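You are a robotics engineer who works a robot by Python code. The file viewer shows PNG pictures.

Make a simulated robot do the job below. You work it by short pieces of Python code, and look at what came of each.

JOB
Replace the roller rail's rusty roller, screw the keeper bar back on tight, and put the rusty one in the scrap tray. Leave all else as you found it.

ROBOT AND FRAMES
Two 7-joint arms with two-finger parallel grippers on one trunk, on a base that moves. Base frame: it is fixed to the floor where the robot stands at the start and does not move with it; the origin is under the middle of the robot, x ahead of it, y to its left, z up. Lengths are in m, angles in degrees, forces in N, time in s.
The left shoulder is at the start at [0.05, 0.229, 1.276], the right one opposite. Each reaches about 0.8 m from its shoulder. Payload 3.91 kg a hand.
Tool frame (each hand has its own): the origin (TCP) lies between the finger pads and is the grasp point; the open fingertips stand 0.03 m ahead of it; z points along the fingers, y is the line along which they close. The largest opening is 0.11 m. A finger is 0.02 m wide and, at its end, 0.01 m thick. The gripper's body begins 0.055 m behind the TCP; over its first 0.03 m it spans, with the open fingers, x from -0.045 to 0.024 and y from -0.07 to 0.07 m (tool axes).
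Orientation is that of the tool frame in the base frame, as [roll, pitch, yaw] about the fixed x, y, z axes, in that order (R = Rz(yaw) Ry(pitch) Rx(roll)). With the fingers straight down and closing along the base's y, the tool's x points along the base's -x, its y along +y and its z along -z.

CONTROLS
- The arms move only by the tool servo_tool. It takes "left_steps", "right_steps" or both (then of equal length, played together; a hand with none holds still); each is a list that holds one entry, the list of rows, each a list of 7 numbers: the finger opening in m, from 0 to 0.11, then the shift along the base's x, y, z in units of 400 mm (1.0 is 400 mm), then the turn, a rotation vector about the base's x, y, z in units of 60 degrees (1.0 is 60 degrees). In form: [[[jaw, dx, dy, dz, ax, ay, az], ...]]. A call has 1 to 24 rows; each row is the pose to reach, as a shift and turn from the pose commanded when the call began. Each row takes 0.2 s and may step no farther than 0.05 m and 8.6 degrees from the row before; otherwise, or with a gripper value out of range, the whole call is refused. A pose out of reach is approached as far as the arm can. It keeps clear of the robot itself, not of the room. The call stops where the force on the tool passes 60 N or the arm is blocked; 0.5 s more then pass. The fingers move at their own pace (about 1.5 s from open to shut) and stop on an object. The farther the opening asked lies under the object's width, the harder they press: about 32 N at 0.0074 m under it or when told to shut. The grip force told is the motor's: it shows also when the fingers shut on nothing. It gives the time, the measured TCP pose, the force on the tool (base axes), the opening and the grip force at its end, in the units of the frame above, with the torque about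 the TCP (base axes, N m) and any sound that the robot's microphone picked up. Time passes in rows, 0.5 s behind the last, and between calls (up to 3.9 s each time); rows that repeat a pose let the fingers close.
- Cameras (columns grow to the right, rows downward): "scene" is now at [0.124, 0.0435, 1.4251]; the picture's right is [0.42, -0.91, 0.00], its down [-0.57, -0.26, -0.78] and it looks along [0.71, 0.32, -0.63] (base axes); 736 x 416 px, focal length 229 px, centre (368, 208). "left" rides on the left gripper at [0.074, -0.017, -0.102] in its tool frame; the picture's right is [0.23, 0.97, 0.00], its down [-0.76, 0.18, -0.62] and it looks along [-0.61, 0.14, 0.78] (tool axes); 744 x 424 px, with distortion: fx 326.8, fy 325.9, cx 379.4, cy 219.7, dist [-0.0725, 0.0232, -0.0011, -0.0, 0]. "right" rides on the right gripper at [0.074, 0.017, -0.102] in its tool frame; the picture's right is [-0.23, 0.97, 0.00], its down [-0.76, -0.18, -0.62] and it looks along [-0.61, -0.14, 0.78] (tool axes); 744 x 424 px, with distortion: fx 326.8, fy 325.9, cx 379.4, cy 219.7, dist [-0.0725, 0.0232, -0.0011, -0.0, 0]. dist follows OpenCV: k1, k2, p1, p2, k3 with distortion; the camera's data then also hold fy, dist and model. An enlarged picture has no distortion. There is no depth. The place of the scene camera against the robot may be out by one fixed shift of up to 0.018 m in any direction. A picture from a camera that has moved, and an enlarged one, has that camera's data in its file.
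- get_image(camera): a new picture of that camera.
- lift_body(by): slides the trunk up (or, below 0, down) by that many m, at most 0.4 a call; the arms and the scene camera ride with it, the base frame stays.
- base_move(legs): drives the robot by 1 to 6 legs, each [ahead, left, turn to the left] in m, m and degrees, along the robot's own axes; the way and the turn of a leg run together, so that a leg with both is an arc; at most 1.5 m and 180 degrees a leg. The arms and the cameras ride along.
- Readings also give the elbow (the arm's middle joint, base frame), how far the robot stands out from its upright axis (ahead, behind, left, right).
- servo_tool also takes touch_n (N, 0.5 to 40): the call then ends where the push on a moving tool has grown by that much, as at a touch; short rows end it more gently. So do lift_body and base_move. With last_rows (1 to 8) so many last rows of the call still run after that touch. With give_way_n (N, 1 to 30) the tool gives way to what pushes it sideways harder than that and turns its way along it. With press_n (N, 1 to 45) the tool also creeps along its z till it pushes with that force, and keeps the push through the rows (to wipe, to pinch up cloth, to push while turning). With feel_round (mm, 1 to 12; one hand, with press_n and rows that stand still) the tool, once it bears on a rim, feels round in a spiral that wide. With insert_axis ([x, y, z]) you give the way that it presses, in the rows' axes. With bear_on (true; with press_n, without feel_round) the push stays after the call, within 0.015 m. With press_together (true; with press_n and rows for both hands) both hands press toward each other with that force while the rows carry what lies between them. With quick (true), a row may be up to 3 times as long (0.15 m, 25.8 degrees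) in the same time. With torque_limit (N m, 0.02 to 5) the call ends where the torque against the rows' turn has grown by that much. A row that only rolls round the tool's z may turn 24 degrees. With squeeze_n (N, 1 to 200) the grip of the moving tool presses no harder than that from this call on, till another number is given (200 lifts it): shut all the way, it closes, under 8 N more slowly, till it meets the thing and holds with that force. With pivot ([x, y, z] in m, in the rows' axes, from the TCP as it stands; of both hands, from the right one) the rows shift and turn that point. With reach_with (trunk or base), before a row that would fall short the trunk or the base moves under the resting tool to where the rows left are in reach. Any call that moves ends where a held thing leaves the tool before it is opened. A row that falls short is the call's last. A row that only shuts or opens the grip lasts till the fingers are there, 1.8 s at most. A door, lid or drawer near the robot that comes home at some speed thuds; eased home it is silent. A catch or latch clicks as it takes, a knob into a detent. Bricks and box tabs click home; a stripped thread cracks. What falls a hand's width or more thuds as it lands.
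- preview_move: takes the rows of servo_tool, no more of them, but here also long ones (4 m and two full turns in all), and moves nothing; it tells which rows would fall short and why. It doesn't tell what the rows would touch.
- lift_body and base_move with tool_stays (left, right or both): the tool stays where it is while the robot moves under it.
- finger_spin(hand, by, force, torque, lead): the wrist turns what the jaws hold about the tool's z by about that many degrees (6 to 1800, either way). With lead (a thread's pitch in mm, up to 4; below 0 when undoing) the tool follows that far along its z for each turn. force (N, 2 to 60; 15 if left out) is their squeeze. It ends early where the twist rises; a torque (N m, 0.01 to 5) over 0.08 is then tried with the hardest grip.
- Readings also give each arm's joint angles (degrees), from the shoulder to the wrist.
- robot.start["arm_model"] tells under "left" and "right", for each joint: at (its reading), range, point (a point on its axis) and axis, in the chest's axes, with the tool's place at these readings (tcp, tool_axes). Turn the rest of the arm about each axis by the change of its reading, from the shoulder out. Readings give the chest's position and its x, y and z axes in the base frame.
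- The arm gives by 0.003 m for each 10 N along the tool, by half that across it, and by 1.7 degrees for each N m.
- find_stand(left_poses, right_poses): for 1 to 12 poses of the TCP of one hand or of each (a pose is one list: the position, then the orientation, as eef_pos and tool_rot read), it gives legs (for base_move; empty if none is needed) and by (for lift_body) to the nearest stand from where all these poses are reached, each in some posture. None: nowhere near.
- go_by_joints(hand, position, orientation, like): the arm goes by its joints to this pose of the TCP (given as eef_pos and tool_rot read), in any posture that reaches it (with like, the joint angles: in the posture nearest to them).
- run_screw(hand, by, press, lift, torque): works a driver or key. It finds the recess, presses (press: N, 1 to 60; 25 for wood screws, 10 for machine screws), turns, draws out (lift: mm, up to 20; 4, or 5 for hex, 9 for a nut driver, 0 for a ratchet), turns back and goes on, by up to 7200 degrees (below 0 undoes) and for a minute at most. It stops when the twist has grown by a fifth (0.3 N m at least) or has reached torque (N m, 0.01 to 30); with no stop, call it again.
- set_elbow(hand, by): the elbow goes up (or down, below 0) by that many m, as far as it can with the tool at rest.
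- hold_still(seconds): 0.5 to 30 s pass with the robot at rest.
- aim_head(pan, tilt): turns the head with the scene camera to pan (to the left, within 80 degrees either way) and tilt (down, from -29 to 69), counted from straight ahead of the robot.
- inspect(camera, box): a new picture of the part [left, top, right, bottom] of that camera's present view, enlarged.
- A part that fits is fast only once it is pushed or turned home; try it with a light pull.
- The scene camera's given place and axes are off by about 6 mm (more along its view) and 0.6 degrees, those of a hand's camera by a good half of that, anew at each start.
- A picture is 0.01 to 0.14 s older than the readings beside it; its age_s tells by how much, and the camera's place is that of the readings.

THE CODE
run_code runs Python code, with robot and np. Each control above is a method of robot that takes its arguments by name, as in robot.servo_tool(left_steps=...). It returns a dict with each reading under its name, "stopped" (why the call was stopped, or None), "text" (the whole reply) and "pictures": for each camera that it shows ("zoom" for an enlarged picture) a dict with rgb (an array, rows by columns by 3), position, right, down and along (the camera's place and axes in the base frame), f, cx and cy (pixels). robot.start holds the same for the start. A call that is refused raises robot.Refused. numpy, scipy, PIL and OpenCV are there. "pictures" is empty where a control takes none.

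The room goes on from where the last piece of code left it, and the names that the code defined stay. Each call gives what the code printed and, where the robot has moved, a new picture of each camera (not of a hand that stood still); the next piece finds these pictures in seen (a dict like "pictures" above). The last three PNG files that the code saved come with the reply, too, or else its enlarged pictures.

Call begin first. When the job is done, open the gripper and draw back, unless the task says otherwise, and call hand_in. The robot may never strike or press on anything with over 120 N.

Request:
begin()

```text
The code runs in /workdir/runs/start0.
clock: 0.0
left_eef_pos: [0.3489, 0.384, 1.0851]
left_tool_rot: [180.0, 0.0, -180.0]
left_force: [0.1, 0.6, 0.5]
left_torque: [-0.01, 0.02, 0.02]
left_finger_gap: 0.11
left_grasp_force: 0.1
left_joint angles: [-18.6, 105.5, 10.0, 120.7, 98.3, -74.7, 33.4]
left_elbow: [0.0977, 0.5275, 1.3535]
right_eef_pos: [0.416, 0.0152, 1.148]
right_tool_rot: [180.0, 0.1, 179.9]
right_force: [0.1, -0.1, 0.8]
right_torque: [-0.05, -0.01, 0.03]
right_finger_gap: 0.1099
right_grasp_force: 0.1
right_joint angles: [131.6, 1.8, -127.8, 94.3, -43.9, 60.5, -114.9]
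right_elbow: [0.2893, -0.2204, 1.4735]
trunk travel left (down, up): [-0.496, 0.007]
robot x, y, heading: [-0.0025, -0.0013, 0.1]
stands out: [0.461, 0.295, 0.597, 0.295]
chest position: [-0.0, -0.0001, 1.2754]
chest axes: [[1.0, 0.0, 0.0], [0.0, 1.0, 0.0], [0.0, 0.0, 1.0]]
head pan, tilt: [24.6, 39.0]
at 0 s; pictures: scene, right, left
```

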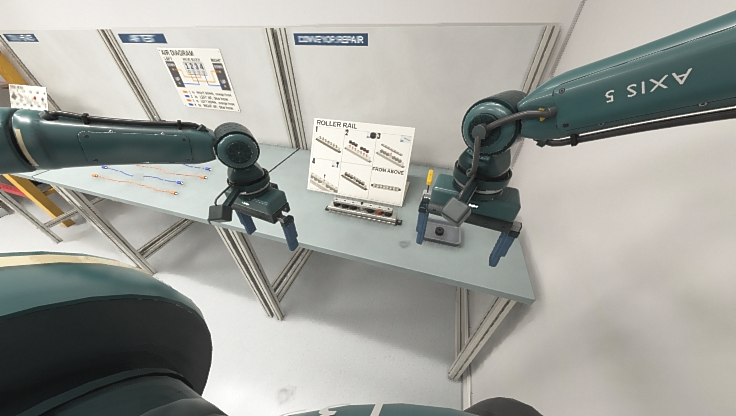

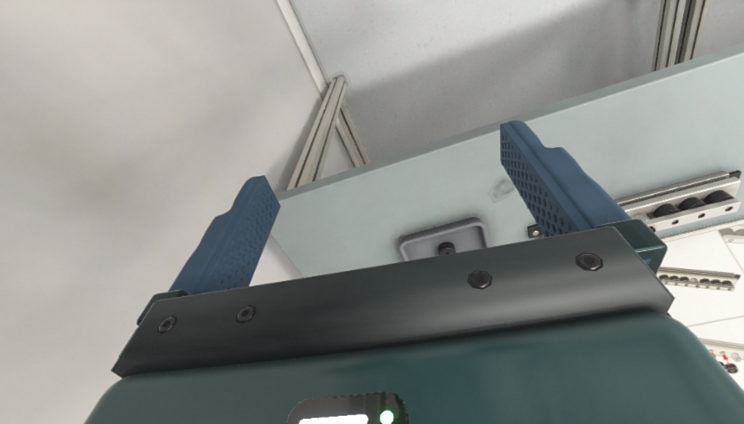

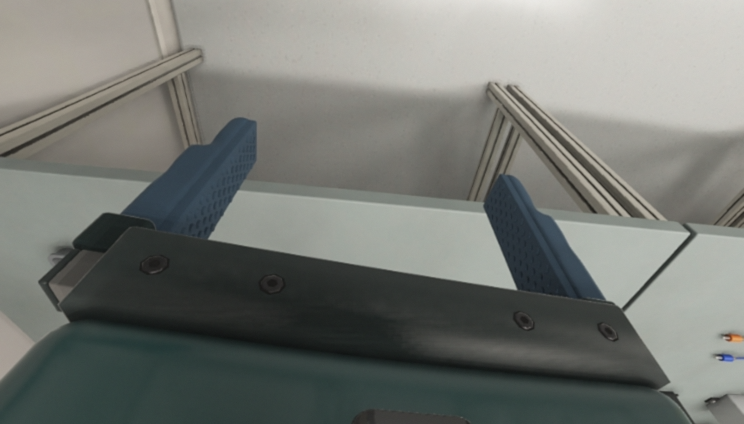

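```python
print(robot.start.keys())
print(robot.start['arm_model'])
r=robot.inspect(camera='scene', box=[295,110,425,215])
r=robot.inspect(camera='scene', box=[315,185,415,240])
r=robot.inspect(camera='scene', box=[390,150,520,260])
print(r['text'])
print({k:v for k,v in r['pictures']['zoom'].items() if k!='rgb'}, r['pictures']['zoom']['rgb'].shape)
```

```text
dict_keys(['stopped', 'text', 'clock', 'left_eef_pos', 'left_tool_rot', 'left_force', 'left_torque', 'left_finger_gap', 'left_grasp_force', 'left_joint angles', 'left_elbow', 'right_eef_pos', 'right_tool_rot', 'right_force', 'right_torque', 'right_finger_gap', 'right_grasp_force', 'right_joint angles', 'right_elbow', 'trunk travel left (down, up)', 'robot x, y, heading', 'stands out', 'chest position', 'chest axes', 'head pan, tilt', 'pictures', 'arm_model'])
{'left': {'at': [-18.57, 105.52, 9.97, 120.66, 98.27, -74.73, 33.43], 'range': [[-66.0, 170.0], [-23.0, 147.0], [-147.0, 147.0], [2.0, 144.0], [-164.0, 164.0], [-115.0, 115.0], [-172.0, 172.0]], 'point': [[0.05, 0.1646, 0.0], [0.05, 0.229, 0.0], [0.0579, 0.3186, 0.0236], [0.0961, 0.5268, 0.0755], [0.185, 0.4919, 0.053], [0.3493, 0.3835, -0.0007], [0.3493, 0.3835, -0.0557]], 'axis': [[0.0, -1.0, 0.0], [0.9479, 0.0, -0.3185], [-0.0852, -0.9635, -0.2536], [-0.1382, 0.2635, -0.9547], [-0.8053, 0.5312, 0.2632], [-0.5506, -0.8348, 0.0], [-0.0002, 0.0001, 1.0]], 'slides': [False, False, False, False, False, False, False], 'tcp': [0.3493, 0.3835, -0.1907], 'tool_axes': [[-1.0, -0.0004, -0.0002], [-0.0004, 1.0, -0.0001], [0.0002, -0.0001, -1.0]]}, 'right': {'at': [131.6, 1.76, -127.81, 94.31, -43.87, 60.54, -114.87], 'range': [[-66.0, 170.0], [-23.0, 147.0], [-147.0, 147.0], [2.0, 144.0], [-164.0, 164.0], [-115.0, 115.0], [-172.0, 172.0]], 'point': [[0.05, -0.1646, 0.0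], [0.05, -0.229, 0.0], [0.1195, -0.2319, 0.0617], [0.2902, -0.2227, 0.1969], [0.3411, -0.1463, 0.1623], [0.4161, 0.0148, 0.0621], [0.4161, 0.0148, 0.0071]], 'axis': [[0.0, -1.0, 0.0], [0.6639, 0.0, -0.7478], [0.7475, -0.0307, 0.6636], [-0.5104, 0.6127, 0.6033], [0.3677, 0.7898, -0.491], [-0.9067, 0.4218, -0.0006], [0.0009, 0.0007, -1.0]], 'slides': [False, False, False, False, False, False, False], 'tcp': [0.4162, 0.0149, -0.1279], 'tool_axes': [[-1.0, 0.0013, -0.0009], [0.0013, 1.0, 0.0007], [0.0009, 0.0007, -1.0]]}}
3.78 times; it has an f, cx and cy of its own
{'position': array([0.124 , 0.0435, 1.4251]), 'right': array([ 0.4167, -0.909 ,  0.    ]), 'down': array([-0.5724, -0.2624, -0.7768]), 'along': array([ 0.7062,  0.3237, -0.6297]), 'f': 866.3, 'cx': 39.0, 'cy': 219.3, 'age_s': 0.116} (416, 736, 3)
at 0 s; pictures: 002_zoom.png, 003_zoom.png, 004_zoom.png
```

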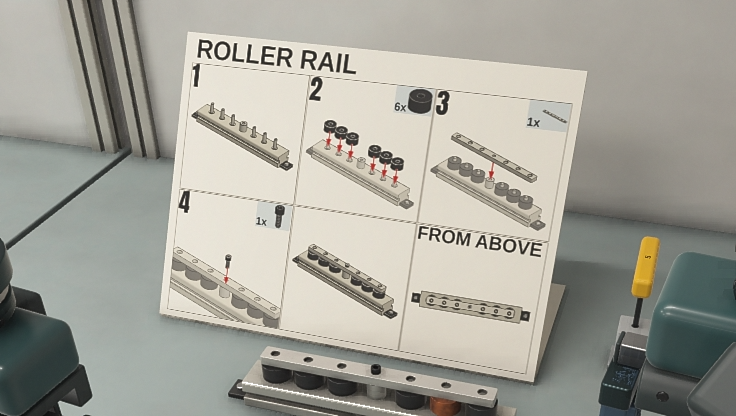

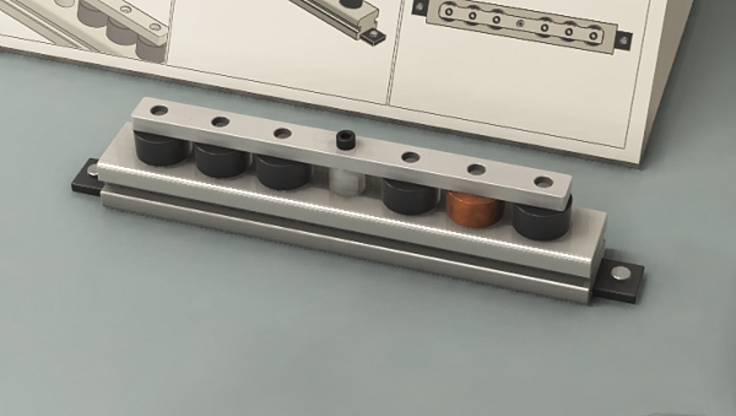

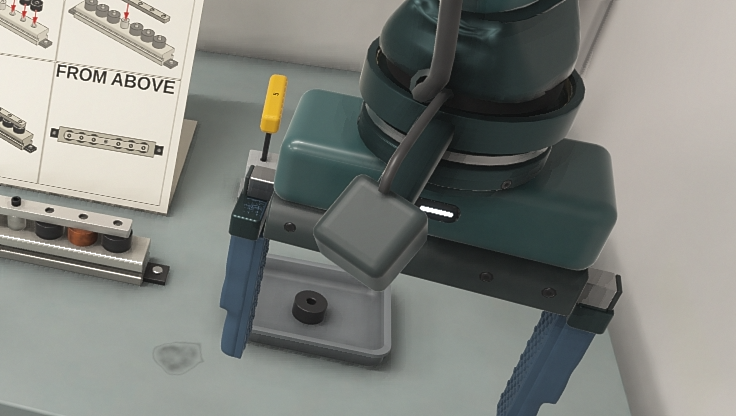

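```python
import numpy as np, cv2, time
from scipy.spatial.transform import Rotation as Rot
from PIL import Image
np.set_printoptions(precision=4, suppress=True)
S={'r':robot.start}
def upd(r):
    if 'left_eef_pos' in r and r['left_eef_pos'] is not None: S['r']=r
    return r
def pos(h): return np.array(S['r'][h+'_eef_pos'],float)
def rot(h): return Rot.from_euler('xyz',S['r'][h+'_tool_rot'],degrees=True)
def show(r,h=None):
    for hh in ([h] if h else ['left','right']):
        print(hh,'pos',r[hh+'_eef_pos'],'rot',r[hh+'_tool_rot'],'F',r[hh+'_force'],'T',r[hh+'_torque'],'gap',r[hh+'_finger_gap'],'g',r[hh+'_grasp_force'],'j',r[hh+'_joint angles'])
    print('stopped:',r['stopped'],'clock',r['clock'])
def rows_to(d,rv,jaw,step=0.04,astep=7.5,n=None,hold=0):
    d=np.array(d,float); rv=np.array(rv,float)
    if n is None: n=max(1,int(np.ceil(max(np.linalg.norm(d)/step,np.linalg.norm(rv)/astep))))
    rows=[[jaw]+list(d*(i/n)/0.4)+list(rv*(i/n)/60) for i in range(1,n+1)]
    rows+= [rows[-1]]*hold
    return [[float(v) for v in x] for x in rows]
def rel(h,d=(0,0,0),rv=(0,0,0),jaw=0.11,step=0.04,astep=7.5,n=None,hold=0,quiet=False,**kw):
    rows=rows_to(d,rv,jaw,step,astep,n,hold)
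    r=upd(robot.servo_tool(**{h+'_steps':[rows]},**kw))
    if not quiet: show(r,h)
    return r
r=rel('right',(-0.05,-0.28,0.02))
print(r['text'])
r=robot.aim_head(pan=8,tilt=42); upd(r)
```

```text
right pos [0.4085, -0.0083, 1.1456] rot [-179.7, -0.1, -179.6] F [-0.1, -0.5, -0.1] T [-0.03, 0.01, -0.02] gap 0.1099 g 0.0 j [134.3, 3.9, -130.7, 99.1, -42.9, 58.0, -116.6]
stopped: stopped in row 3 (right hand): the arm was blocked (forearm on something outside); the commanded pose is now the measured one clock 1.6
clock: 1.6
left_eef_pos: [0.349, 0.3835, 1.0852]
left_tool_rot: [180.0, 0.0, -180.0]
left_force: [-0.4, 0.1, 0.4]
left_torque: [-0.01, -0.03, 0.02]
left_finger_gap: 0.11
left_grasp_force: 0.0
left_joint angles: [-18.6, 105.5, 10.0, 120.7, 98.3, -74.8, 33.4]
left_elbow: [0.0964, 0.5235, 1.3557]
right_eef_pos: [0.4085, -0.0083, 1.1456]
right_tool_rot: [-179.7, -0.1, -179.6]
right_force: [-0.1, -0.5, -0.1]
right_torque: [-0.03, 0.01, -0.02]
right_finger_gap: 0.1099
right_grasp_force: 0.0
right_joint angles: [134.3, 3.9, -130.7, 99.1, -42.9, 58.0, -116.6]
right_elbow: [0.2807, -0.2367, 1.4822]
right joints allow a turn about the tool's z of: [310.0, -70.0]
the right forearm leant on something, up to 72 N
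trunk travel left (down, up): [-0.496, 0.007]
robot x, y, heading: [-0.0024, -0.0016, 0.1]
stands out: [0.455, 0.295, 0.597, 0.298]
chest position: [-0.0002, -0.0004, 1.2753]
chest axes: [[1.0, -0.0005, 0.0003], [0.0005, 1.0, 0.0], [-0.0003, 0.0, 1.0]]
head pan, tilt: [24.6, 39.0]
hardest press of base, trunk or arm so far: 62 N
stops so far: 1
stopped in row 3 (right hand): the arm was blocked (forearm on something outside); the commanded pose is now the measured one
at 3 s; hardest press of base, trunk or arm so far: 62 N; pictures: scene, right
```

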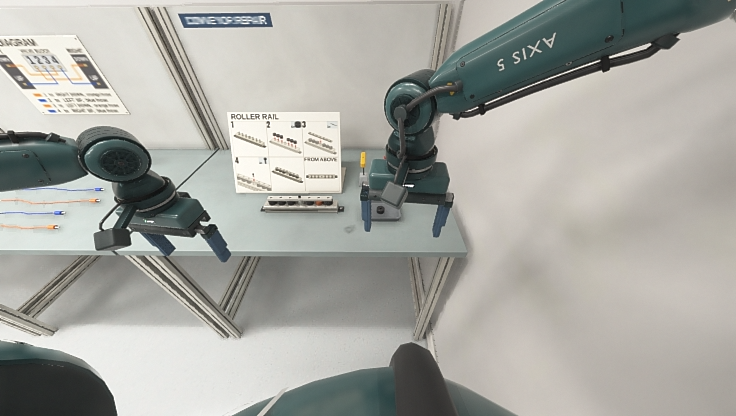

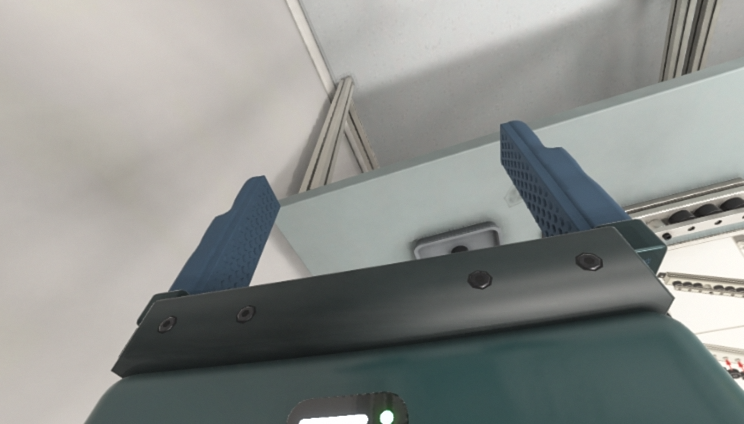

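```python
r=rel('right',(0.0,0.05,0.0))
print(r['right_elbow'], r['stands out'])
def ray(p,u,v):
    if p.get('dist') is not None:
        K=np.array([[p['f'],0,p['cx']],[0,p.get('fy',p['f']),p['cy']],[0,0,1.]])
        x,y=cv2.undistortPoints(np.array([[[u,v]]],float),K,np.array(p['dist'],float))[0,0]
    else:
        x=(u-p['cx'])/p['f']; y=(v-p['cy'])/p.get('fy',p['f'])
    d=np.array(p['right'])*x+np.array(p['down'])*y+np.array(p['along'])
    return np.array(p['position'],float), d/np.linalg.norm(d)
def onz(p,u,v,z):
    o,d=ray(p,u,v); return o+d*(z-o[2])/d[2]
def proj(p,X):
    X=np.array(X,float)-np.array(p['position'])
    c=np.array([X@p['right'],X@p['down'],X@p['along']])
    if p.get('dist') is not None:
        K=np.array([[p['f'],0,p['cx']],[0,p.get('fy',p['f']),p['cy']],[0,0,1.]])
        return cv2.projectPoints(c[None],np.zeros(3),np.zeros(3),K,np.array(p['dist'],float))[0][0,0]
    return np.array([p['cx']+p['f']*c[0]/c[2],p['cy']+p.get('fy',p['f'])*c[1]/c[2]])
def tri(obs):
    A=np.zeros((3,3));b=np.zeros(3)
    rs=[ray(p,u,v) for p,u,v in obs]
    for o,d in rs:
        M=np.eye(3)-np.outer(d,d);A+=M;b+=M@o
    X=np.linalg.solve(A,b)
    return X,[float(np.linalg.norm((np.eye(3)-np.outer(d,d))@(X-o))) for o,d in rs]
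p=seen['scene']
print({k:v for k,v in seen['right'].items() if k!='rgb'})
for uv in [(430,340),(438,368),(412,335),(237,335)]:
    print(uv,onz(p,*uv,0))
p0=robot.start['pictures']
print('corner',tri([(p0['scene'],535,299),(p0['right'],274,200)]))
print('corner',tri([(p,468,251),(seen['right'],280,206)]))
print('roller',tri([(p0['scene'],439,231),(p0['right'],447,247)]))
```

```text
right pos [0.4092, 0.0436, 1.1453] rot [-179.7, -0.2, -179.6] F [0.0, 0.6, -0.5] T [0.01, -0.03, 0.01] gap 0.1099 g 0.1 j [130.8, -2.7, -126.5, 91.4, -42.6, 61.0, -113.5]
stopped: None clock 3.7
[0.2924, -0.1976, 1.468] [0.454, 0.295, 0.597, 0.295]
{'position': array([0.3339, 0.0106, 1.2454]), 'right': array([ 0.2181,  0.9759, -0.0058]), 'down': array([ 0.765 , -0.1673,  0.6219]), 'along': array([ 0.6059, -0.1401, -0.783 ]), 'f': 326.8, 'cx': 379.4, 'cy': 219.7, 'fy': 325.9, 'dist': array([-0.0725,  0.0232, -0.0011, -0.    ,  0.    ]), 'model': 'radial', 'age_s': 0.13}
(430, 340) [ 0.6337 -0.2686 -0.    ]
(438, 368) [ 0.5041 -0.3019  0.    ]
(412, 335) [ 0.646  -0.1681  0.    ]
(237, 335) [0.5069 0.8248 0.    ]
corner (array([ 0.5918, -0.2084,  0.8472]), [0.019917342141630795, 0.019917342141630618])
corner (array([ 0.6019, -0.2231,  0.835 ]), [0.013813736756899349, 0.013813736756899219])
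roller (array([0.5835, 0.0503, 1.0053]), [0.00274672728989187, 0.002746727289891773])
at 4 s; hardest press of base, trunk or arm so far: 62 N; pictures: scene, right
```

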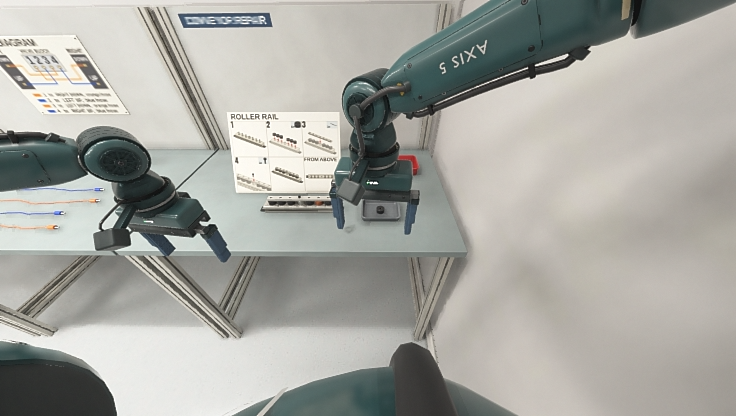

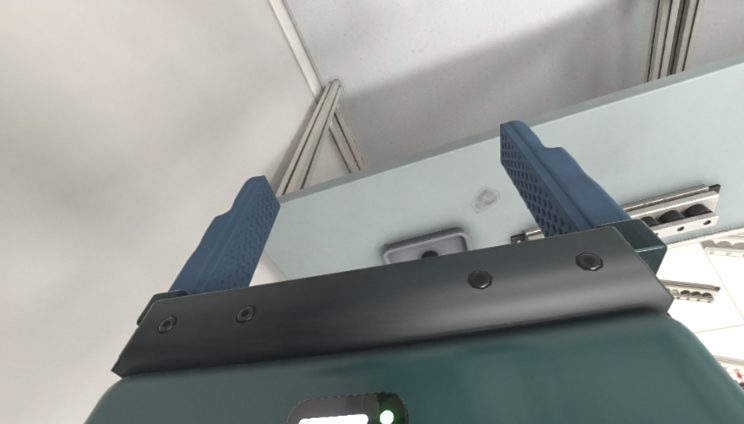

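```python
p2=p; 
print('stain',tri([(p0['right'],501,189),(seen['right'],484,199),(p0['scene'],404,244),(seen['scene'],349,229)]))
for z in (0.8,0.85,0.9):
    print(z)
    for n,uv in dict(corner=(468,251),edgeL=(140,256),railL=(262,209),railR=(342,209),tray=(381,211),red=(408,163),backR=(432,150),backL=(218,150),cardL=(236,193),cardR=(342,193)).items():
        print('  ',n,onz(seen['scene'],*uv,z))
robot.inspect(camera='scene', box=[380,230,520,400])
robot.inspect(camera='scene', box=[330,140,450,240])
```

```text
stain (array([0.619 , 0.1428, 0.8749]), [0.0028486662078091797, 0.0018414750309949253, 0.003861342957987791, 0.0013726274455953453])
0.8
   corner [ 0.6429 -0.2516  0.8   ]
   edgeL [0.4732 0.8162 0.8   ]
   railL [0.7441 0.5297 0.8   ]
   railR [0.7885 0.2115 0.8   ]
   tray [0.7984 0.0553 0.8   ]
   red [ 1.1803 -0.0474  0.8   ]
   backR [ 1.339  -0.1793  0.8   ]
   backL [1.173  1.0092 0.8   ]
   cardL [0.8259 0.6913 0.8   ]
   cardR [0.8897 0.2345 0.8   ]
0.85
   corner [ 0.6015 -0.2302  0.85  ]
   edgeL [0.4455 0.7515 0.85  ]
   railL [0.6945 0.4881 0.85  ]
   railR [0.7354 0.1956 0.85  ]
   tray [0.7445 0.0519 0.85  ]
   red [ 1.0955 -0.0425  0.85  ]
   backR [ 1.2414 -0.1637  0.85  ]
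   backL [1.0888 0.9289 0.85  ]
   cardL [0.7697 0.6366 0.85  ]
   cardR [0.8284 0.2167 0.85  ]
0.9
   corner [ 0.5601 -0.2088  0.9   ]
   edgeL [0.4178 0.6867 0.9   ]
   railL [0.6449 0.4465 0.9   ]
   railR [0.6822 0.1796 0.9   ]
   tray [0.6905 0.0486 0.9   ]
   red [ 1.0107 -0.0375  0.9   ]
   backR [ 1.1438 -0.1481  0.9   ]
   backL [1.0046 0.8486 0.9   ]
   cardL [0.7135 0.5819 0.9   ]
   cardR [0.767  0.1988 0.9   ]
at 4 s; hardest press of base, trunk or arm so far: 62 N; pictures: 010_zoom.png, 011_zoom.png
```

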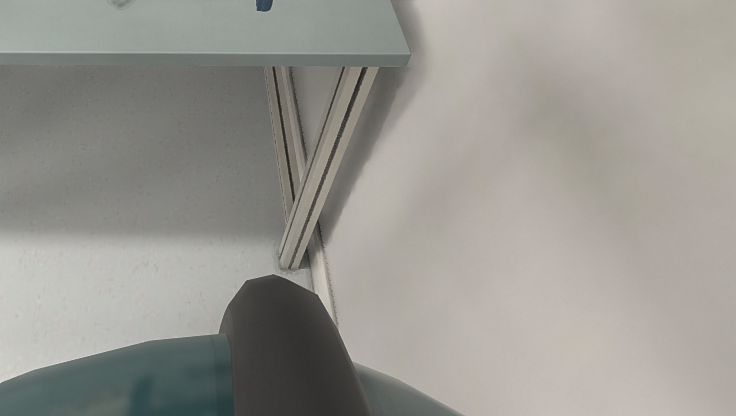

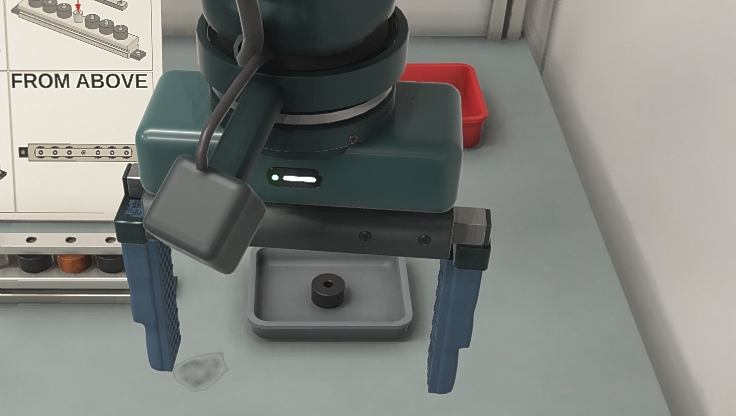

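```python
def save(p,name): Image.fromarray(np.asarray(p['rgb']).astype(np.uint8)).save(name)
r=upd(robot.aim_head(pan=75,tilt=50)); pl=robot.get_image(camera='scene')['pictures']['scene']; save(pl,'a.png')
r=upd(robot.aim_head(pan=-60,tilt=45)); pr=robot.get_image(camera='scene')['pictures']['scene']; save(pr,'b.png')
r=upd(robot.aim_head(pan=0,tilt=69)); pd=robot.get_image(camera='scene')['pictures']['scene']
```

```text
at 10 s; hardest press of base, trunk or arm so far: 62 N; pictures: scene, a.png, b.png
```

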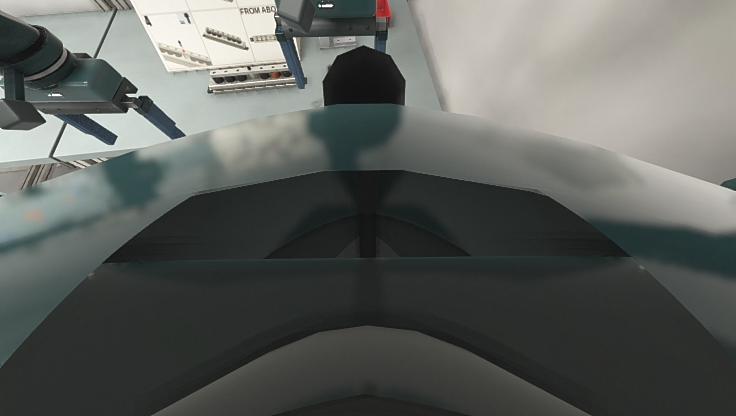

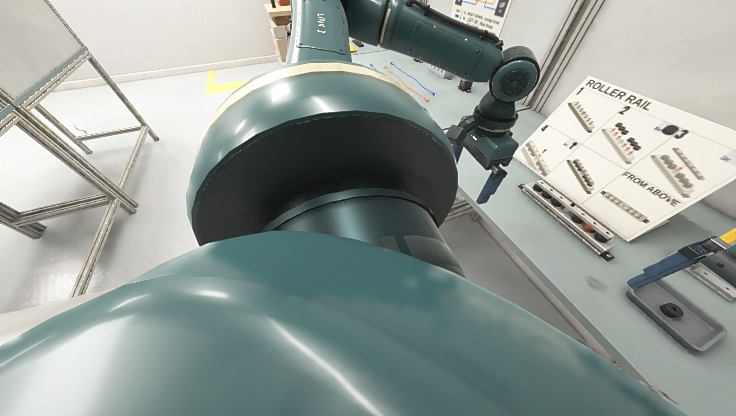

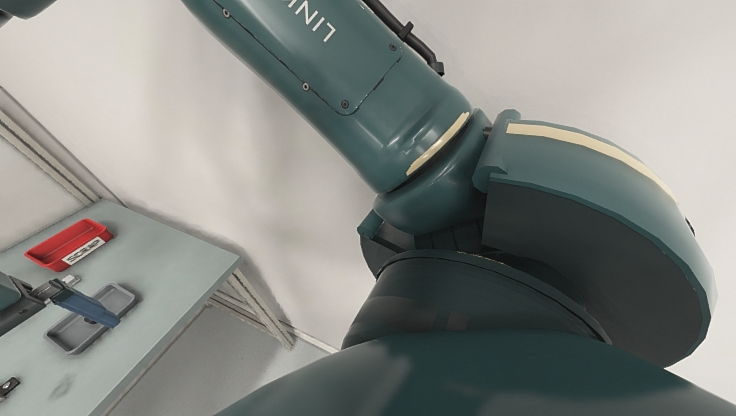

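```python
for uv in [(157,138),(135,210),(75,295),(40,236)]: print(uv,onz(pl,*uv,0))
print(onz(pl,88,52,0.875),onz(pl,0,108,0.875))
r=upd(robot.aim_head(pan=0,tilt=38))
r=upd(robot.base_move(legs=[[0,0.18,0],[0,0,8]])); print(r['text'])
```

```text
(157, 138) [-1.5799  2.7622  0.    ]
(135, 210) [-1.4359  1.6856  0.    ]
(75, 295) [-1.5395  1.0214  0.    ]
(40, 236) [-2.0114  1.5869  0.    ]
[-1.3632  2.4104  0.875 ] [-1.3645  1.5729  0.875 ]
clock: 14.1
left_eef_pos: [0.2916, 0.6063, 1.0847]
left_tool_rot: [-180.0, -0.1, -171.9]
left_force: [-0.1, -0.3, 0.6]
left_torque: [-0.04, -0.01, -0.02]
left_finger_gap: 0.11
left_grasp_force: 0.1
left_joint angles: [-18.7, 105.6, 10.0, 120.7, 98.3, -74.6, 33.5]
left_elbow: [0.0206, 0.7135, 1.3523]
right_eef_pos: [0.3985, 0.2775, 1.1446]
right_tool_rot: [-179.8, 0.0, -171.5]
right_force: [-0.6, -0.3, 0.2]
right_torque: [0.01, 0.0, -0.04]
right_finger_gap: 0.1099
right_grasp_force: 0.0
right_joint angles: [130.8, -2.7, -126.5, 91.4, -42.6, 60.9, -113.5]
right_elbow: [0.3178, 0.0247, 1.4704]
trunk travel left (down, up): [-0.496, 0.007]
robot x, y, heading: [0.0003, 0.1767, 8.2]
stands out: [0.454, 0.295, 0.596, 0.295]
chest position: [-0.0007, 0.1779, 1.2758]
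chest axes: [[0.9902, 0.14, -0.0002], [-0.14, 0.9902, 0.0003], [0.0002, -0.0003, 1.0]]
head pan, tilt: [0.0, 38.1]
hardest press of base, trunk or arm so far: 62 N
stops so far: 1
at 14 s; hardest press of base, trunk or arm so far: 62 N; pictures: scene, right, left
```

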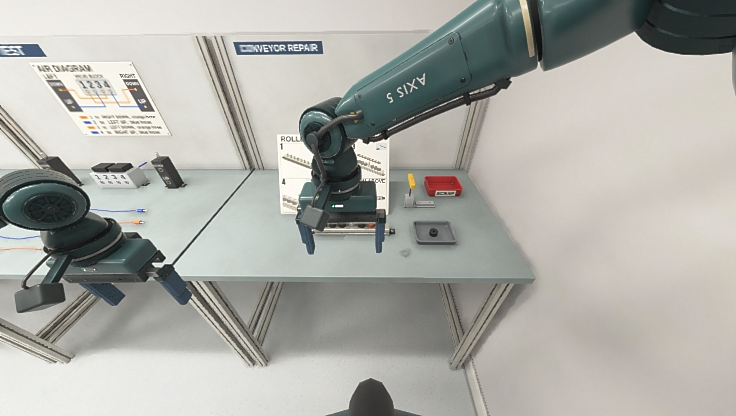

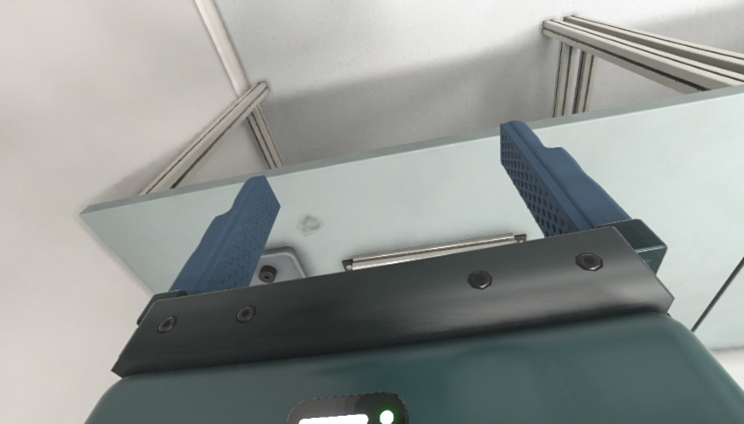

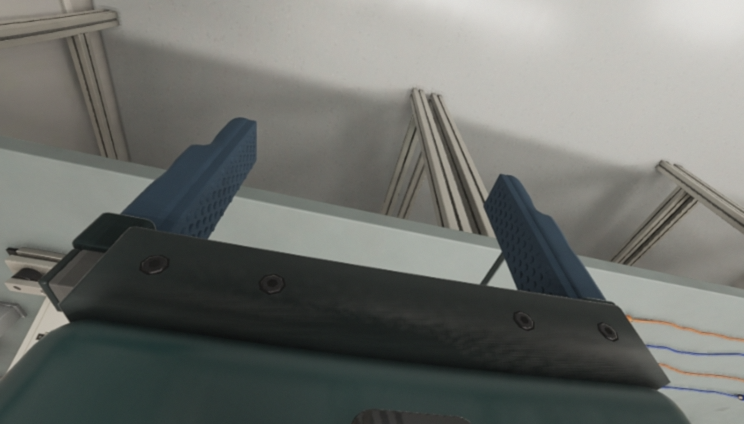

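```python
z1=robot.inspect(camera='scene', box=[385,160,485,220])['pictures']['zoom']
z2=robot.inspect(camera='scene', box=[380,205,480,265])['pictures']['zoom']
ps=seen['scene']
print({k:v for k,v in ps.items() if k!='rgb'})
print('corner',tri([(ps,535,279),(seen['right'],79,211),(p2,468,251),(p0['scene'],535,299)]))
print('stain',tri([(p0['right'],501,189),(seen['right'],308,223),(p0['scene'],404,244),(ps,405,252)]))
print('roller',tri([(p0['right'],447,247),(seen['right'],267,273),(p0['scene'],439,231),(ps,433,232)]))
for n,uv in dict(corner=(535,279),edgeL=(185,278),stand=(419,205),red=(443,190),backR=(468,171),backL=(250,171)).items():
    print('  ',n,onz(ps,*uv,0.875))
```

```text
{'position': array([0.1332, 0.1971, 1.4269]), 'right': array([ 0.1404, -0.9901, -0.0003]), 'down': array([-0.6105, -0.0863, -0.7873]), 'along': array([ 0.7795,  0.1107, -0.6165]), 'f': 229.1, 'cx': 368.0, 'cy': 208.0, 'age_s': 0.128}
corner (array([ 0.5893, -0.2231,  0.8583]), [0.001277813439295489, 0.011273913066352552, 0.004643388884485735, 0.005788115382449304])
stain (array([0.631 , 0.147 , 0.8616]), [0.003965104882097105, 0.004826882698269294, 0.0030388078986988212, 0.005203087346760381])
roller (array([0.7208, 0.0565, 0.8752]), [0.007860716737807374, 0.003135991425370808, 0.005165142957366574, 0.005757421583979132])
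   corner [ 0.5773 -0.2118  0.875 ]
   edgeL [0.4429 0.7608 0.875 ]
   stand [0.8785 0.0983 0.875 ]
   red [ 1.0022 -0.0085  0.875 ]
   backR [ 1.1924 -0.1496  0.875 ]
   backL [1.0423 0.913  0.875 ]
at 14 s; hardest press of base, trunk or arm so far: 62 N; pictures: 022_zoom.png, 023_zoom.png
```

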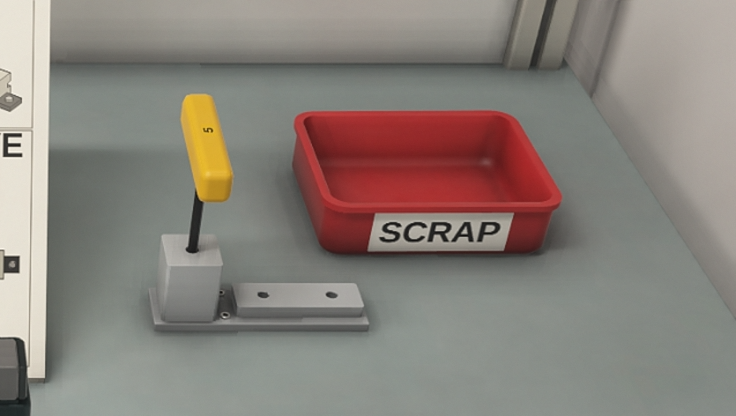

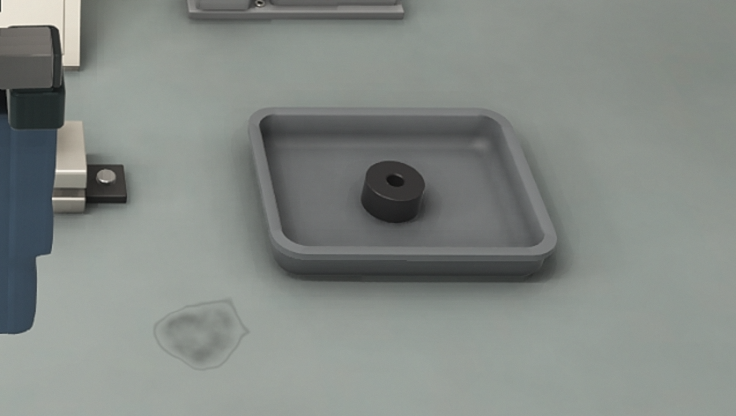

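```python
TH=np.radians(8.0)
RB=Rot.from_euler('z',TH)          # bench frame: u ahead (into bench), v left ; same origin as base frame
def B(u,v,z): return RB.apply([u,v,z])
def toB(X): return RB.inv().apply(X)
def Rdown(yaw=0,pitch=0):
    # yaw 0: camera on robot's side, fingers close along v. pitch>0: fingers tilt forward (towards +u)
    return RB*Rot.from_euler('y',-pitch,degrees=True)*Rot.from_euler('z',yaw,degrees=True)*Rot.from_euler('xyz',[180,0,180],degrees=True)
JAW={'left':0.11,'right':0.11}
def go(h,P=None,R=None,jaw=None,step=0.04,astep=7.5,hold=0,quiet=False,rv=None,**kw):
    if jaw is None: jaw=JAW[h]
    JAW[h]=jaw
    d=np.zeros(3) if P is None else np.array(P)-pos(h)
    if rv is None: rv=np.zeros(3) if R is None else (R*rot(h).inv()).as_rotvec(degrees=True)
    rv=np.array(rv,float)
    n=max(1,int(np.ceil(max(np.linalg.norm(d)/step,np.linalg.norm(rv)/astep))))
    k=int(np.ceil((n+hold)/24)); 
    if k>1: k=int(np.ceil(n/(24-hold)))
    for i in range(k):
        r=rel(h,d/k,rv/k,jaw,step,astep,hold=hold if i==k-1 else 0,quiet=True,**kw)
        if r['stopped']: break
    if not quiet: st(h)
    return r
def st(h):
    r=S['r']
    e=(RB.inv()*rot(h)*Rot.from_euler('xyz',[180,0,180],degrees=True).inv()).as_euler('zyx',degrees=True)
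    print(h,'B',toB(pos(h)),'yaw/ry/rx',np.round(e,1),'F',np.round(toB(r[h+'_force']),1),'T',np.round(toB(r[h+'_torque']),2),'gap',r[h+'_finger_gap'],'g',r[h+'_grasp_force'],'\n   j',r[h+'_joint angles'],'elbowB',np.round(toB(r[h+'_elbow']),3),'stopped:',r['stopped'],'t',r['clock'])
for n,uv in dict(legL=(266,363),legR=(454,369),wall=(476,400)).items(): print(n,toB(onz(ps,*uv,0)))
for n,uv in dict(corner=(535,279),edgeL=(185,278),stand=(419,205),red=(443,190),backR=(468,171),backL=(250,171),cardL=(281,214),cardR=(389,214)).items():
    print('  ',n,toB(onz(ps,*uv,0.862)))
print('robot',toB([*S['r']['robot x, y, heading'][:2],0]))
st('left');st('right')
r=go('right',rv=(0,0,-175),astep=8.4)
print(r['text'])
```

```text
legL [0.6183 0.7305 0.    ]
legR [ 0.5917 -0.2802  0.    ]
wall [ 0.4625 -0.3495  0.    ]
   corner [ 0.5513 -0.3011  0.862 ]
   edgeL [0.5536 0.7039 0.862 ]
   stand [ 0.9007 -0.0297  0.862 ]
   red [ 1.0108 -0.1555  0.862 ]
   backR [ 1.1835 -0.3257  0.862 ]
   backL [1.1827 0.7728 0.862 ]
   cardL [0.8428 0.5144 0.862 ]
   cardR [0.8432 0.0964 0.862 ]
robot [0.0249 0.1749 0.    ]
left B [0.3731 0.5598 1.0847] yaw/ry/rx [ 0.1  0.1 -0. ] F [-0.1 -0.3  0.6] T [-0.04 -0.   -0.02] gap 0.11 g 0.1 
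   j [-18.7, 105.6, 10.0, 120.7, 98.3, -74.6, 33.5] elbowB [0.12  0.704 1.352] stopped: None t 14.1
right B [0.4332 0.2193 1.1446] yaw/ry/rx [ 0.5 -0.  -0.2] F [-0.6 -0.2  0.2] T [ 0.01 -0.   -0.04] gap 0.1099 g 0.0 
   j [130.8, -2.7, -126.5, 91.4, -42.6, 60.9, -113.5] elbowB [ 0.318 -0.02   1.47 ] stopped: None t 14.1
right B [0.4334 0.2198 1.1446] yaw/ry/rx [-174.8    0.     0.4] F [0.4 0.2 0. ] T [ 0.01  0.01 -0.01] gap 0.1099 g 0.1 
   j [134.4, -5.2, -130.8, 91.8, -36.2, 57.1, 57.6] elbowB [ 0.305 -0.007  1.483] stopped: None t 18.7
clock: 18.7
left_eef_pos: [0.2915, 0.6066, 1.0846]
left_tool_rot: [-180.0, -0.1, -171.9]
left_force: [-0.5, 0.6, 0.6]
left_torque: [0.03, -0.02, -0.01]
left_finger_gap: 0.11
left_grasp_force: 0.1
left_joint angles: [-18.8, 105.6, 10.0, 120.7, 98.2, -74.5, 33.5]
left_elbow: [0.0206, 0.7135, 1.3523]
right_eef_pos: [0.3986, 0.278, 1.1446]
right_tool_rot: [-179.6, 0.0, 13.2]
right_force: [0.4, 0.3, 0.0]
right_torque: [0.01, 0.01, -0.01]
right_finger_gap: 0.1099
right_grasp_force: 0.1
right_joint angles: [134.4, -5.2, -130.8, 91.8, -36.2, 57.1, 57.6]
right_elbow: [0.3026, 0.0353, 1.483]
right joints allow a turn about the tool's z of: [130.0, -250.0]
trunk travel left (down, up): [-0.496, 0.007]
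robot x, y, heading: [0.0003, 0.1767, 8.3]
stands out: [0.511, 0.295, 0.596, 0.295]
chest position: [-0.0007, 0.178, 1.2763]
chest axes: [[0.9901, 0.1402, -0.0002], [-0.1402, 0.9901, 0.0002], [0.0002, -0.0002, 1.0]]
head pan, tilt: [0.0, 38.1]
hardest press of base, trunk or arm so far: 62 N
stops so far: 1
at 19 s; hardest press of base, trunk or arm so far: 62 N; pictures: scene, right
```

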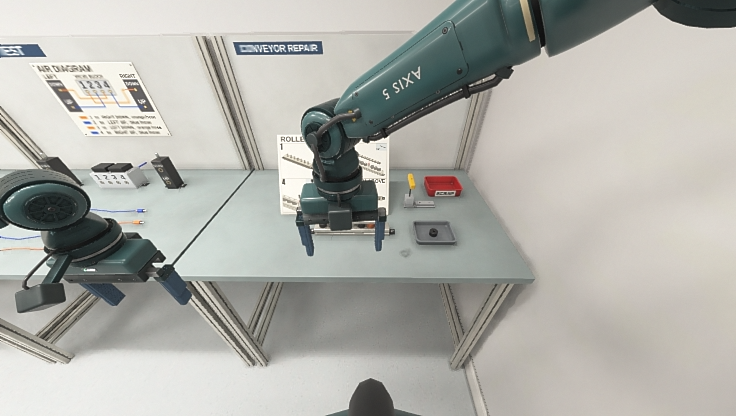

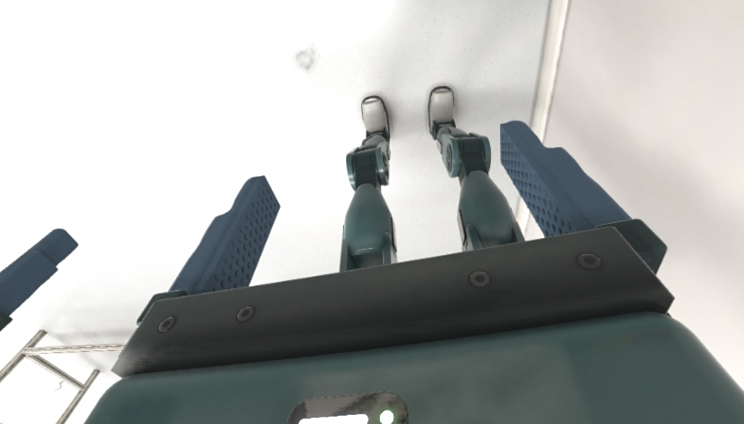

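```python
pa=seen['right']
r=go('right',rv=RB.apply([0,30,0]))
pb=robot.get_image(camera='right')['pictures']['right']
print({k:v for k,v in pb.items() if k!='rgb'})
```

```text
right B [0.4338 0.2204 1.1447] yaw/ry/rx [-174.9   30.1    0.5] F [ 0.4 -0.3  0.4] T [0.   0.01 0.  ] gap 0.1099 g 0.0 
   j [116.5, -5.1, -126.8, 67.5, -23.1, 87.4, 45.1] elbowB [ 0.355 -0.008  1.404] stopped: None t 20.0
{'position': array([0.515 , 0.2832, 1.1938]), 'right': array([ 0.0184, -0.998 ,  0.0619]), 'down': array([-0.3677,  0.0508,  0.9286]), 'along': array([-0.9298, -0.0399, -0.366 ]), 'f': 326.8, 'cx': 379.4, 'cy': 219.7, 'fy': 325.9, 'dist': array([-0.0725,  0.0232, -0.0011, -0.    ,  0.    ]), 'model': 'radial', 'age_s': 0.101}
at 20 s; hardest press of base, trunk or arm so far: 62 N; pictures: scene, right
```

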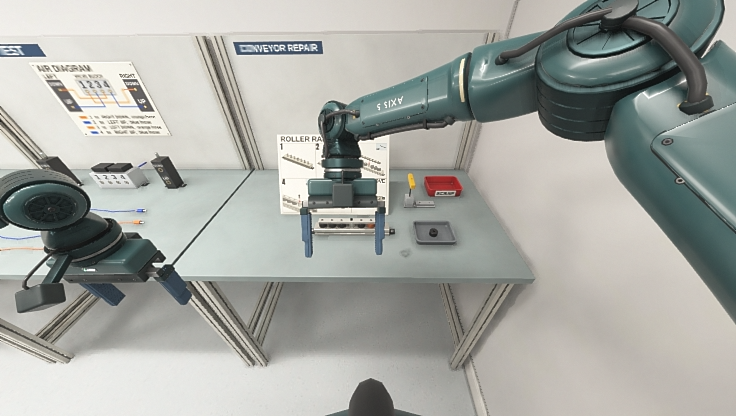

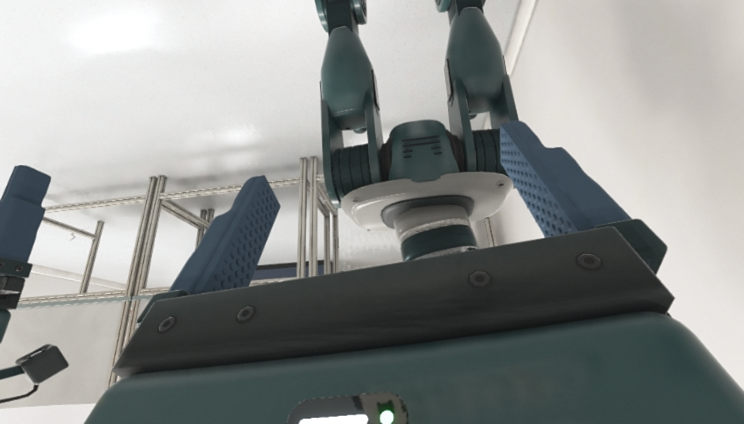

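```python
r=go('right',rv=RB.apply([0,-30,0]),quiet=True)
r=go('right',rv=(0,0,175),astep=8.4)
r=upd(robot.base_move(legs=[[0.0,0.095,0],[0.19,0,0]])); print(r['stopped'],r['clock'],toB([*r['robot x, y, heading'][:2],0]),r['robot x, y, heading'])
r=upd(robot.base_move(legs=[[0.09,0,0]],touch_n=10)); print(r['text'])
print(toB([*r['robot x, y, heading'][:2],0]))
st('left');st('right')
```

```text
right B [0.4351 0.2196 1.1451] yaw/ry/rx [ 0.7  0.1 -0.2] F [ 0.  -0.7 -0.3] T [-0.02  0.    0.01] gap 0.1099 g 0.1 
   j [113.3, 6.1, -105.9, 91.4, -66.6, 77.4, -101.2] elbowB [ 0.364 -0.064  1.394] stopped: None t 25.8
None 28.8 [0.2118 0.2695 0.    ] [0.1722, 0.2963, 8.0]
clock: 31.1
left_eef_pos: [0.5589, 0.7394, 1.0854]
left_tool_rot: [-180.0, -0.1, -172.2]
left_force: [0.3, -0.3, 1.0]
left_torque: [0.0, -0.03, 0.02]
left_finger_gap: 0.11
left_grasp_force: 0.1
left_joint angles: [-18.7, 105.6, 10.1, 120.7, 98.3, -74.6, 33.5]
left_elbow: [0.2849, 0.845, 1.3551]
right_eef_pos: [0.6641, 0.4105, 1.1447]
right_tool_rot: [-179.9, -0.2, -171.5]
right_force: [0.8, -0.1, -0.7]
right_torque: [-0.01, 0.0, 0.0]
right_finger_gap: 0.1099
right_grasp_force: 0.1
right_joint angles: [113.3, 6.1, -105.9, 91.4, -66.6, 77.4, -101.1]
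right_elbow: [0.6303, 0.1174, 1.3942]
trunk travel left (down, up): [-0.496, 0.007]
robot x, y, heading: [0.2618, 0.313, 8.0]
stands out: [0.455, 0.295, 0.597, 0.3]
chest position: [0.2659, 0.3113, 1.2748]
chest axes: [[0.9906, 0.1371, -0.0006], [-0.1371, 0.9906, 0.0], [0.0006, 0.0001, 1.0]]
head pan, tilt: [0.0, 38.1]
hardest press of base, trunk or arm so far: 62 N
stops so far: 1
[0.3028 0.2735 0.    ]
left B [0.6564 0.6544 1.0854] yaw/ry/rx [-0.2  0.1  0. ] F [ 0.3 -0.3  1. ] T [-0.   -0.03  0.02] gap 0.11 g 0.1 
   j [-18.7, 105.6, 10.1, 120.7, 98.3, -74.6, 33.5] elbowB [0.4   0.797 1.355] stopped: None t 31.1
right B [0.7148 0.3141 1.1447] yaw/ry/rx [ 0.5  0.2 -0.1] F [ 0.8 -0.2 -0.7] T [-0.01  0.    0.  ] gap 0.1099 g 0.1 
   j [113.3, 6.1, -105.9, 91.4, -66.6, 77.4, -101.1] elbowB [0.641 0.029 1.394] stopped: None t 31.1
at 31 s; hardest press of base, trunk or arm so far: 62 N; pictures: scene, right, left
```

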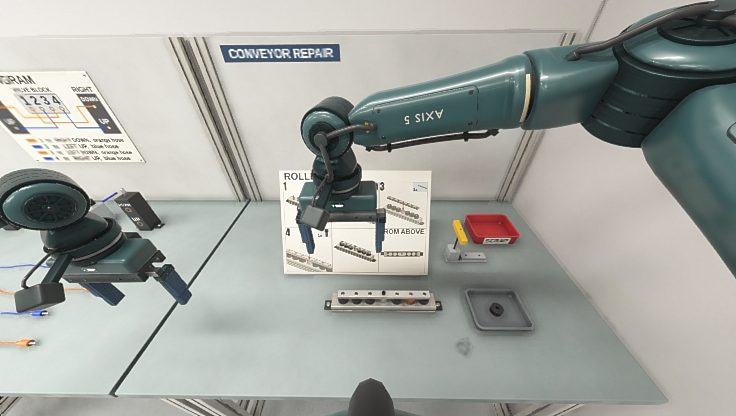

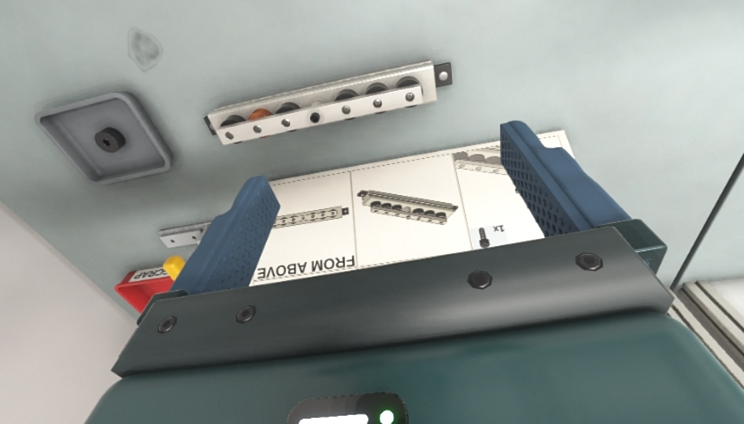

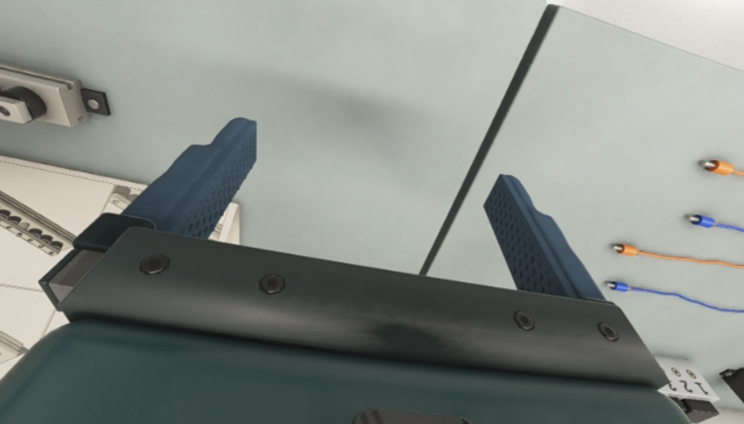

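```python
ps2=seen['scene']; pr2=seen['right']
print('cardTR',tri([(ps2,432,171),(ps,389,141),(p2,339,112),(p0['scene'],414,128)]))
for n,o in dict(cardTR=[(ps2,432,171),(ps,389,141),(p2,339,112),(p0['scene'],414,128)],cardTL=[(ps2,280,170),(ps,277,135),(p2,227,112),(p0['scene'],315,118)],
   cardBL=[(ps2,284,274),(pr2,565,130),(ps,281,214)],screw=[(ps2,383,291),(pr2,314,118)],roller=[(ps2,497,308),(pr2,107,141),(ps,433,231)],stain=[(ps2,464,347),(pr2,145,48)],
   Ttop=[(ps2,459,229),(ps,411,180)]).items():
    X,e=tri(o);print(n,toB(X),np.round(e,4))
za=robot.inspect(camera='scene', box=[320,270,450,330])['pictures']['zoom']
zb=robot.inspect(camera='right', box=[195,40,465,170])['pictures']['zoom']
zc=robot.inspect(camera='scene', box=[430,205,530,275])['pictures']['zoom']
```

```text
cardTR (array([0.956 , 0.2364, 1.1182]), [0.00930571565101831, 0.017398801962457473, 0.002986775315079905, 0.006091712904861188])
cardTR [0.9796 0.1011 1.1182] [0.0093 0.0174 0.003  0.0061]
cardTL [1.0057 0.5186 1.114 ] [0.0048 0.0017 0.0031 0.0003]
cardBL [0.8497 0.5191 0.8578] [0.0023 0.0034 0.002 ]
screw [0.7424 0.238  0.9385] [0.0036 0.0036]
roller [ 0.7297 -0.0455  0.88  ] [0.0051 0.0052 0.0002]
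stain [0.6491 0.059  0.8619] [0.0052 0.0052]
Ttop [0.9217 0.0101 0.9696] [0.0029 0.0029]
at 31 s; hardest press of base, trunk or arm so far: 62 N; pictures: 034_zoom.png, 035_zoom.png, 036_zoom.png
```

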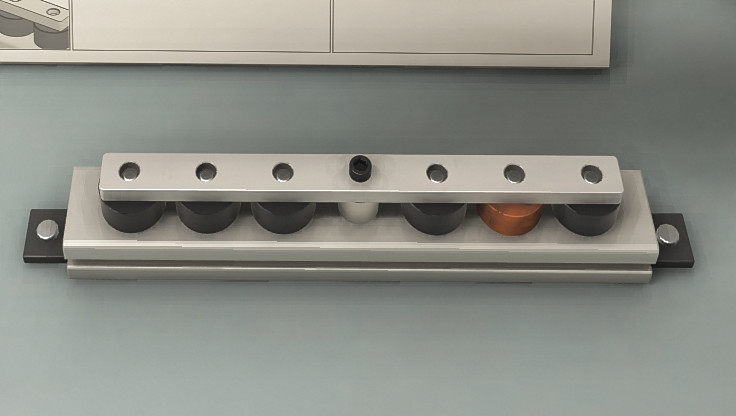

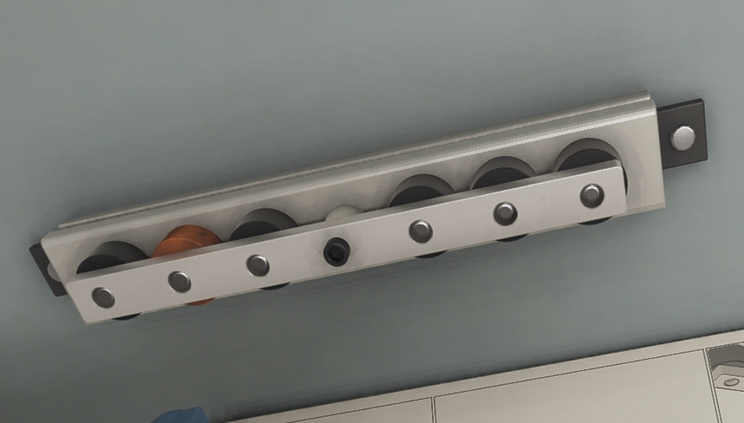

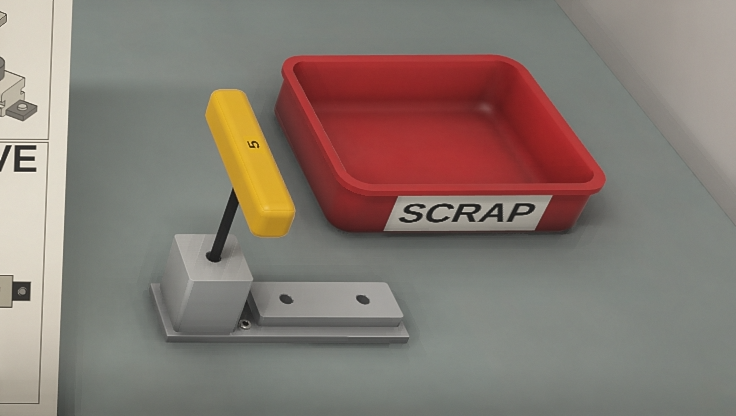

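```python
def snap(h):
    r=robot.get_image(camera=h); p=r['pictures'][h]; p['tcp']=pos(h).copy(); p['R']=rot(h); p['hand']=h
    return p
def zoom(cam,X,half=60,base=None):
    base=base or robot.get_image(camera=cam)['pictures'][cam]
    u,v=proj(base,X); H,W=base['rgb'].shape[:2]
    hv=half*H/W
    u=min(max(u,half),W-half); v=min(max(v,hv),H-hv)
    r=robot.inspect(camera=cam,box=[int(u-half),int(v-hv),int(u+half),int(v+hv)])
    p=r['pictures']['zoom']
    if cam!='scene': p['tcp']=pos(cam).copy(); p['R']=rot(cam); p['hand']=cam
    return p
SC=B(0.742,0.238,0.93)
V=[]
r=go('right',B(0.742,0.238,1.03),Rdown(0),hold=2)
r=upd(robot.hold_still(seconds=0.5)); st('right')
p=snap('right'); z=zoom('right',SC,130,p); V.append((p,z))
print({k:v for k,v in z.items() if k!='rgb'})
print(r['text'])
```

```text
right B [0.7414 0.2368 1.0322] yaw/ry/rx [-0.1 -0.1 -0.1] F [ 0.  -0.5 -0.8] T [ 0.    0.   -0.02] gap 0.1099 g 0.0 
   j [104.0, 15.6, -116.9, 96.8, -78.5, 66.1, -104.4] elbowB [ 0.653 -0.026  1.338] stopped: None t 32.6
right B [0.7414 0.2369 1.0325] yaw/ry/rx [-0.1 -0.2 -0.1] F [ 0.8 -0.1  0.1] T [-0.02 -0.04  0.  ] gap 0.1099 g 0.1 
   j [104.0, 15.5, -116.9, 96.7, -78.5, 66.1, -104.4] elbowB [ 0.651 -0.025  1.338] stopped: None t 33.1
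{'position': array([0.6245, 0.3456, 1.1331]), 'right': array([ 0.0938,  0.9956, -0.0003]), 'down': array([ 0.776 , -0.073 ,  0.6266]), 'along': array([ 0.6238, -0.059 , -0.7793]), 'f': 895.1, 'cx': 370.2, 'cy': 507.6, 'age_s': 0.112, 'tcp': array([0.7012, 0.3378, 1.0325]), 'R': Rotation.from_matrix(array([[-0.9905, -0.1374,  0.0037],
                            [-0.1374,  0.9905, -0.0012],
                            [-0.0035, -0.0017, -1.    ]])), 'hand': 'right'}
clock: 33.1
left_eef_pos: [0.5573, 0.7384, 1.084]
left_tool_rot: [-180.0, -0.1, -172.2]
left_force: [0.7, -0.1, 0.2]
left_mean force: [-0.22, -0.14, -0.23]
left_torque: [0.03, 0.02, -0.01]
left_finger_gap: 0.11
left_grasp_force: 0.1
left_joint angles: [-18.4, 105.6, 10.1, 120.7, 98.5, -74.9, 33.5]
left_elbow: [0.2872, 0.8441, 1.3501]
right_eef_pos: [0.7012, 0.3378, 1.0325]
right_tool_rot: [-179.9, 0.2, -172.1]
right_force: [0.8, 0.0, 0.1]
right_mean force: [0.09, -0.09, -0.58]
right_torque: [-0.01, -0.04, 0.0]
right_finger_gap: 0.1099
right_grasp_force: 0.1
right_joint angles: [104.0, 15.5, -116.9, 96.7, -78.5, 66.1, -104.4]
right_elbow: [0.6486, 0.066, 1.3378]
trunk travel left (down, up): [-0.496, 0.007]
robot x, y, heading: [0.2615, 0.3129, 8.0]
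stands out: [0.48, 0.295, 0.597, 0.359]
chest position: [0.2646, 0.3102, 1.2735]
chest axes: [[0.9906, 0.1371, 0.0], [-0.1371, 0.9906, 0.0], [0.0, 0.0, 1.0]]
head pan, tilt: [0.0, 38.1]
hardest press of base, trunk or arm so far: 62 N
stops so far: 1
at 33 s; hardest press of base, trunk or arm so far: 62 N; pictures: scene, right, 040_zoom.png
```

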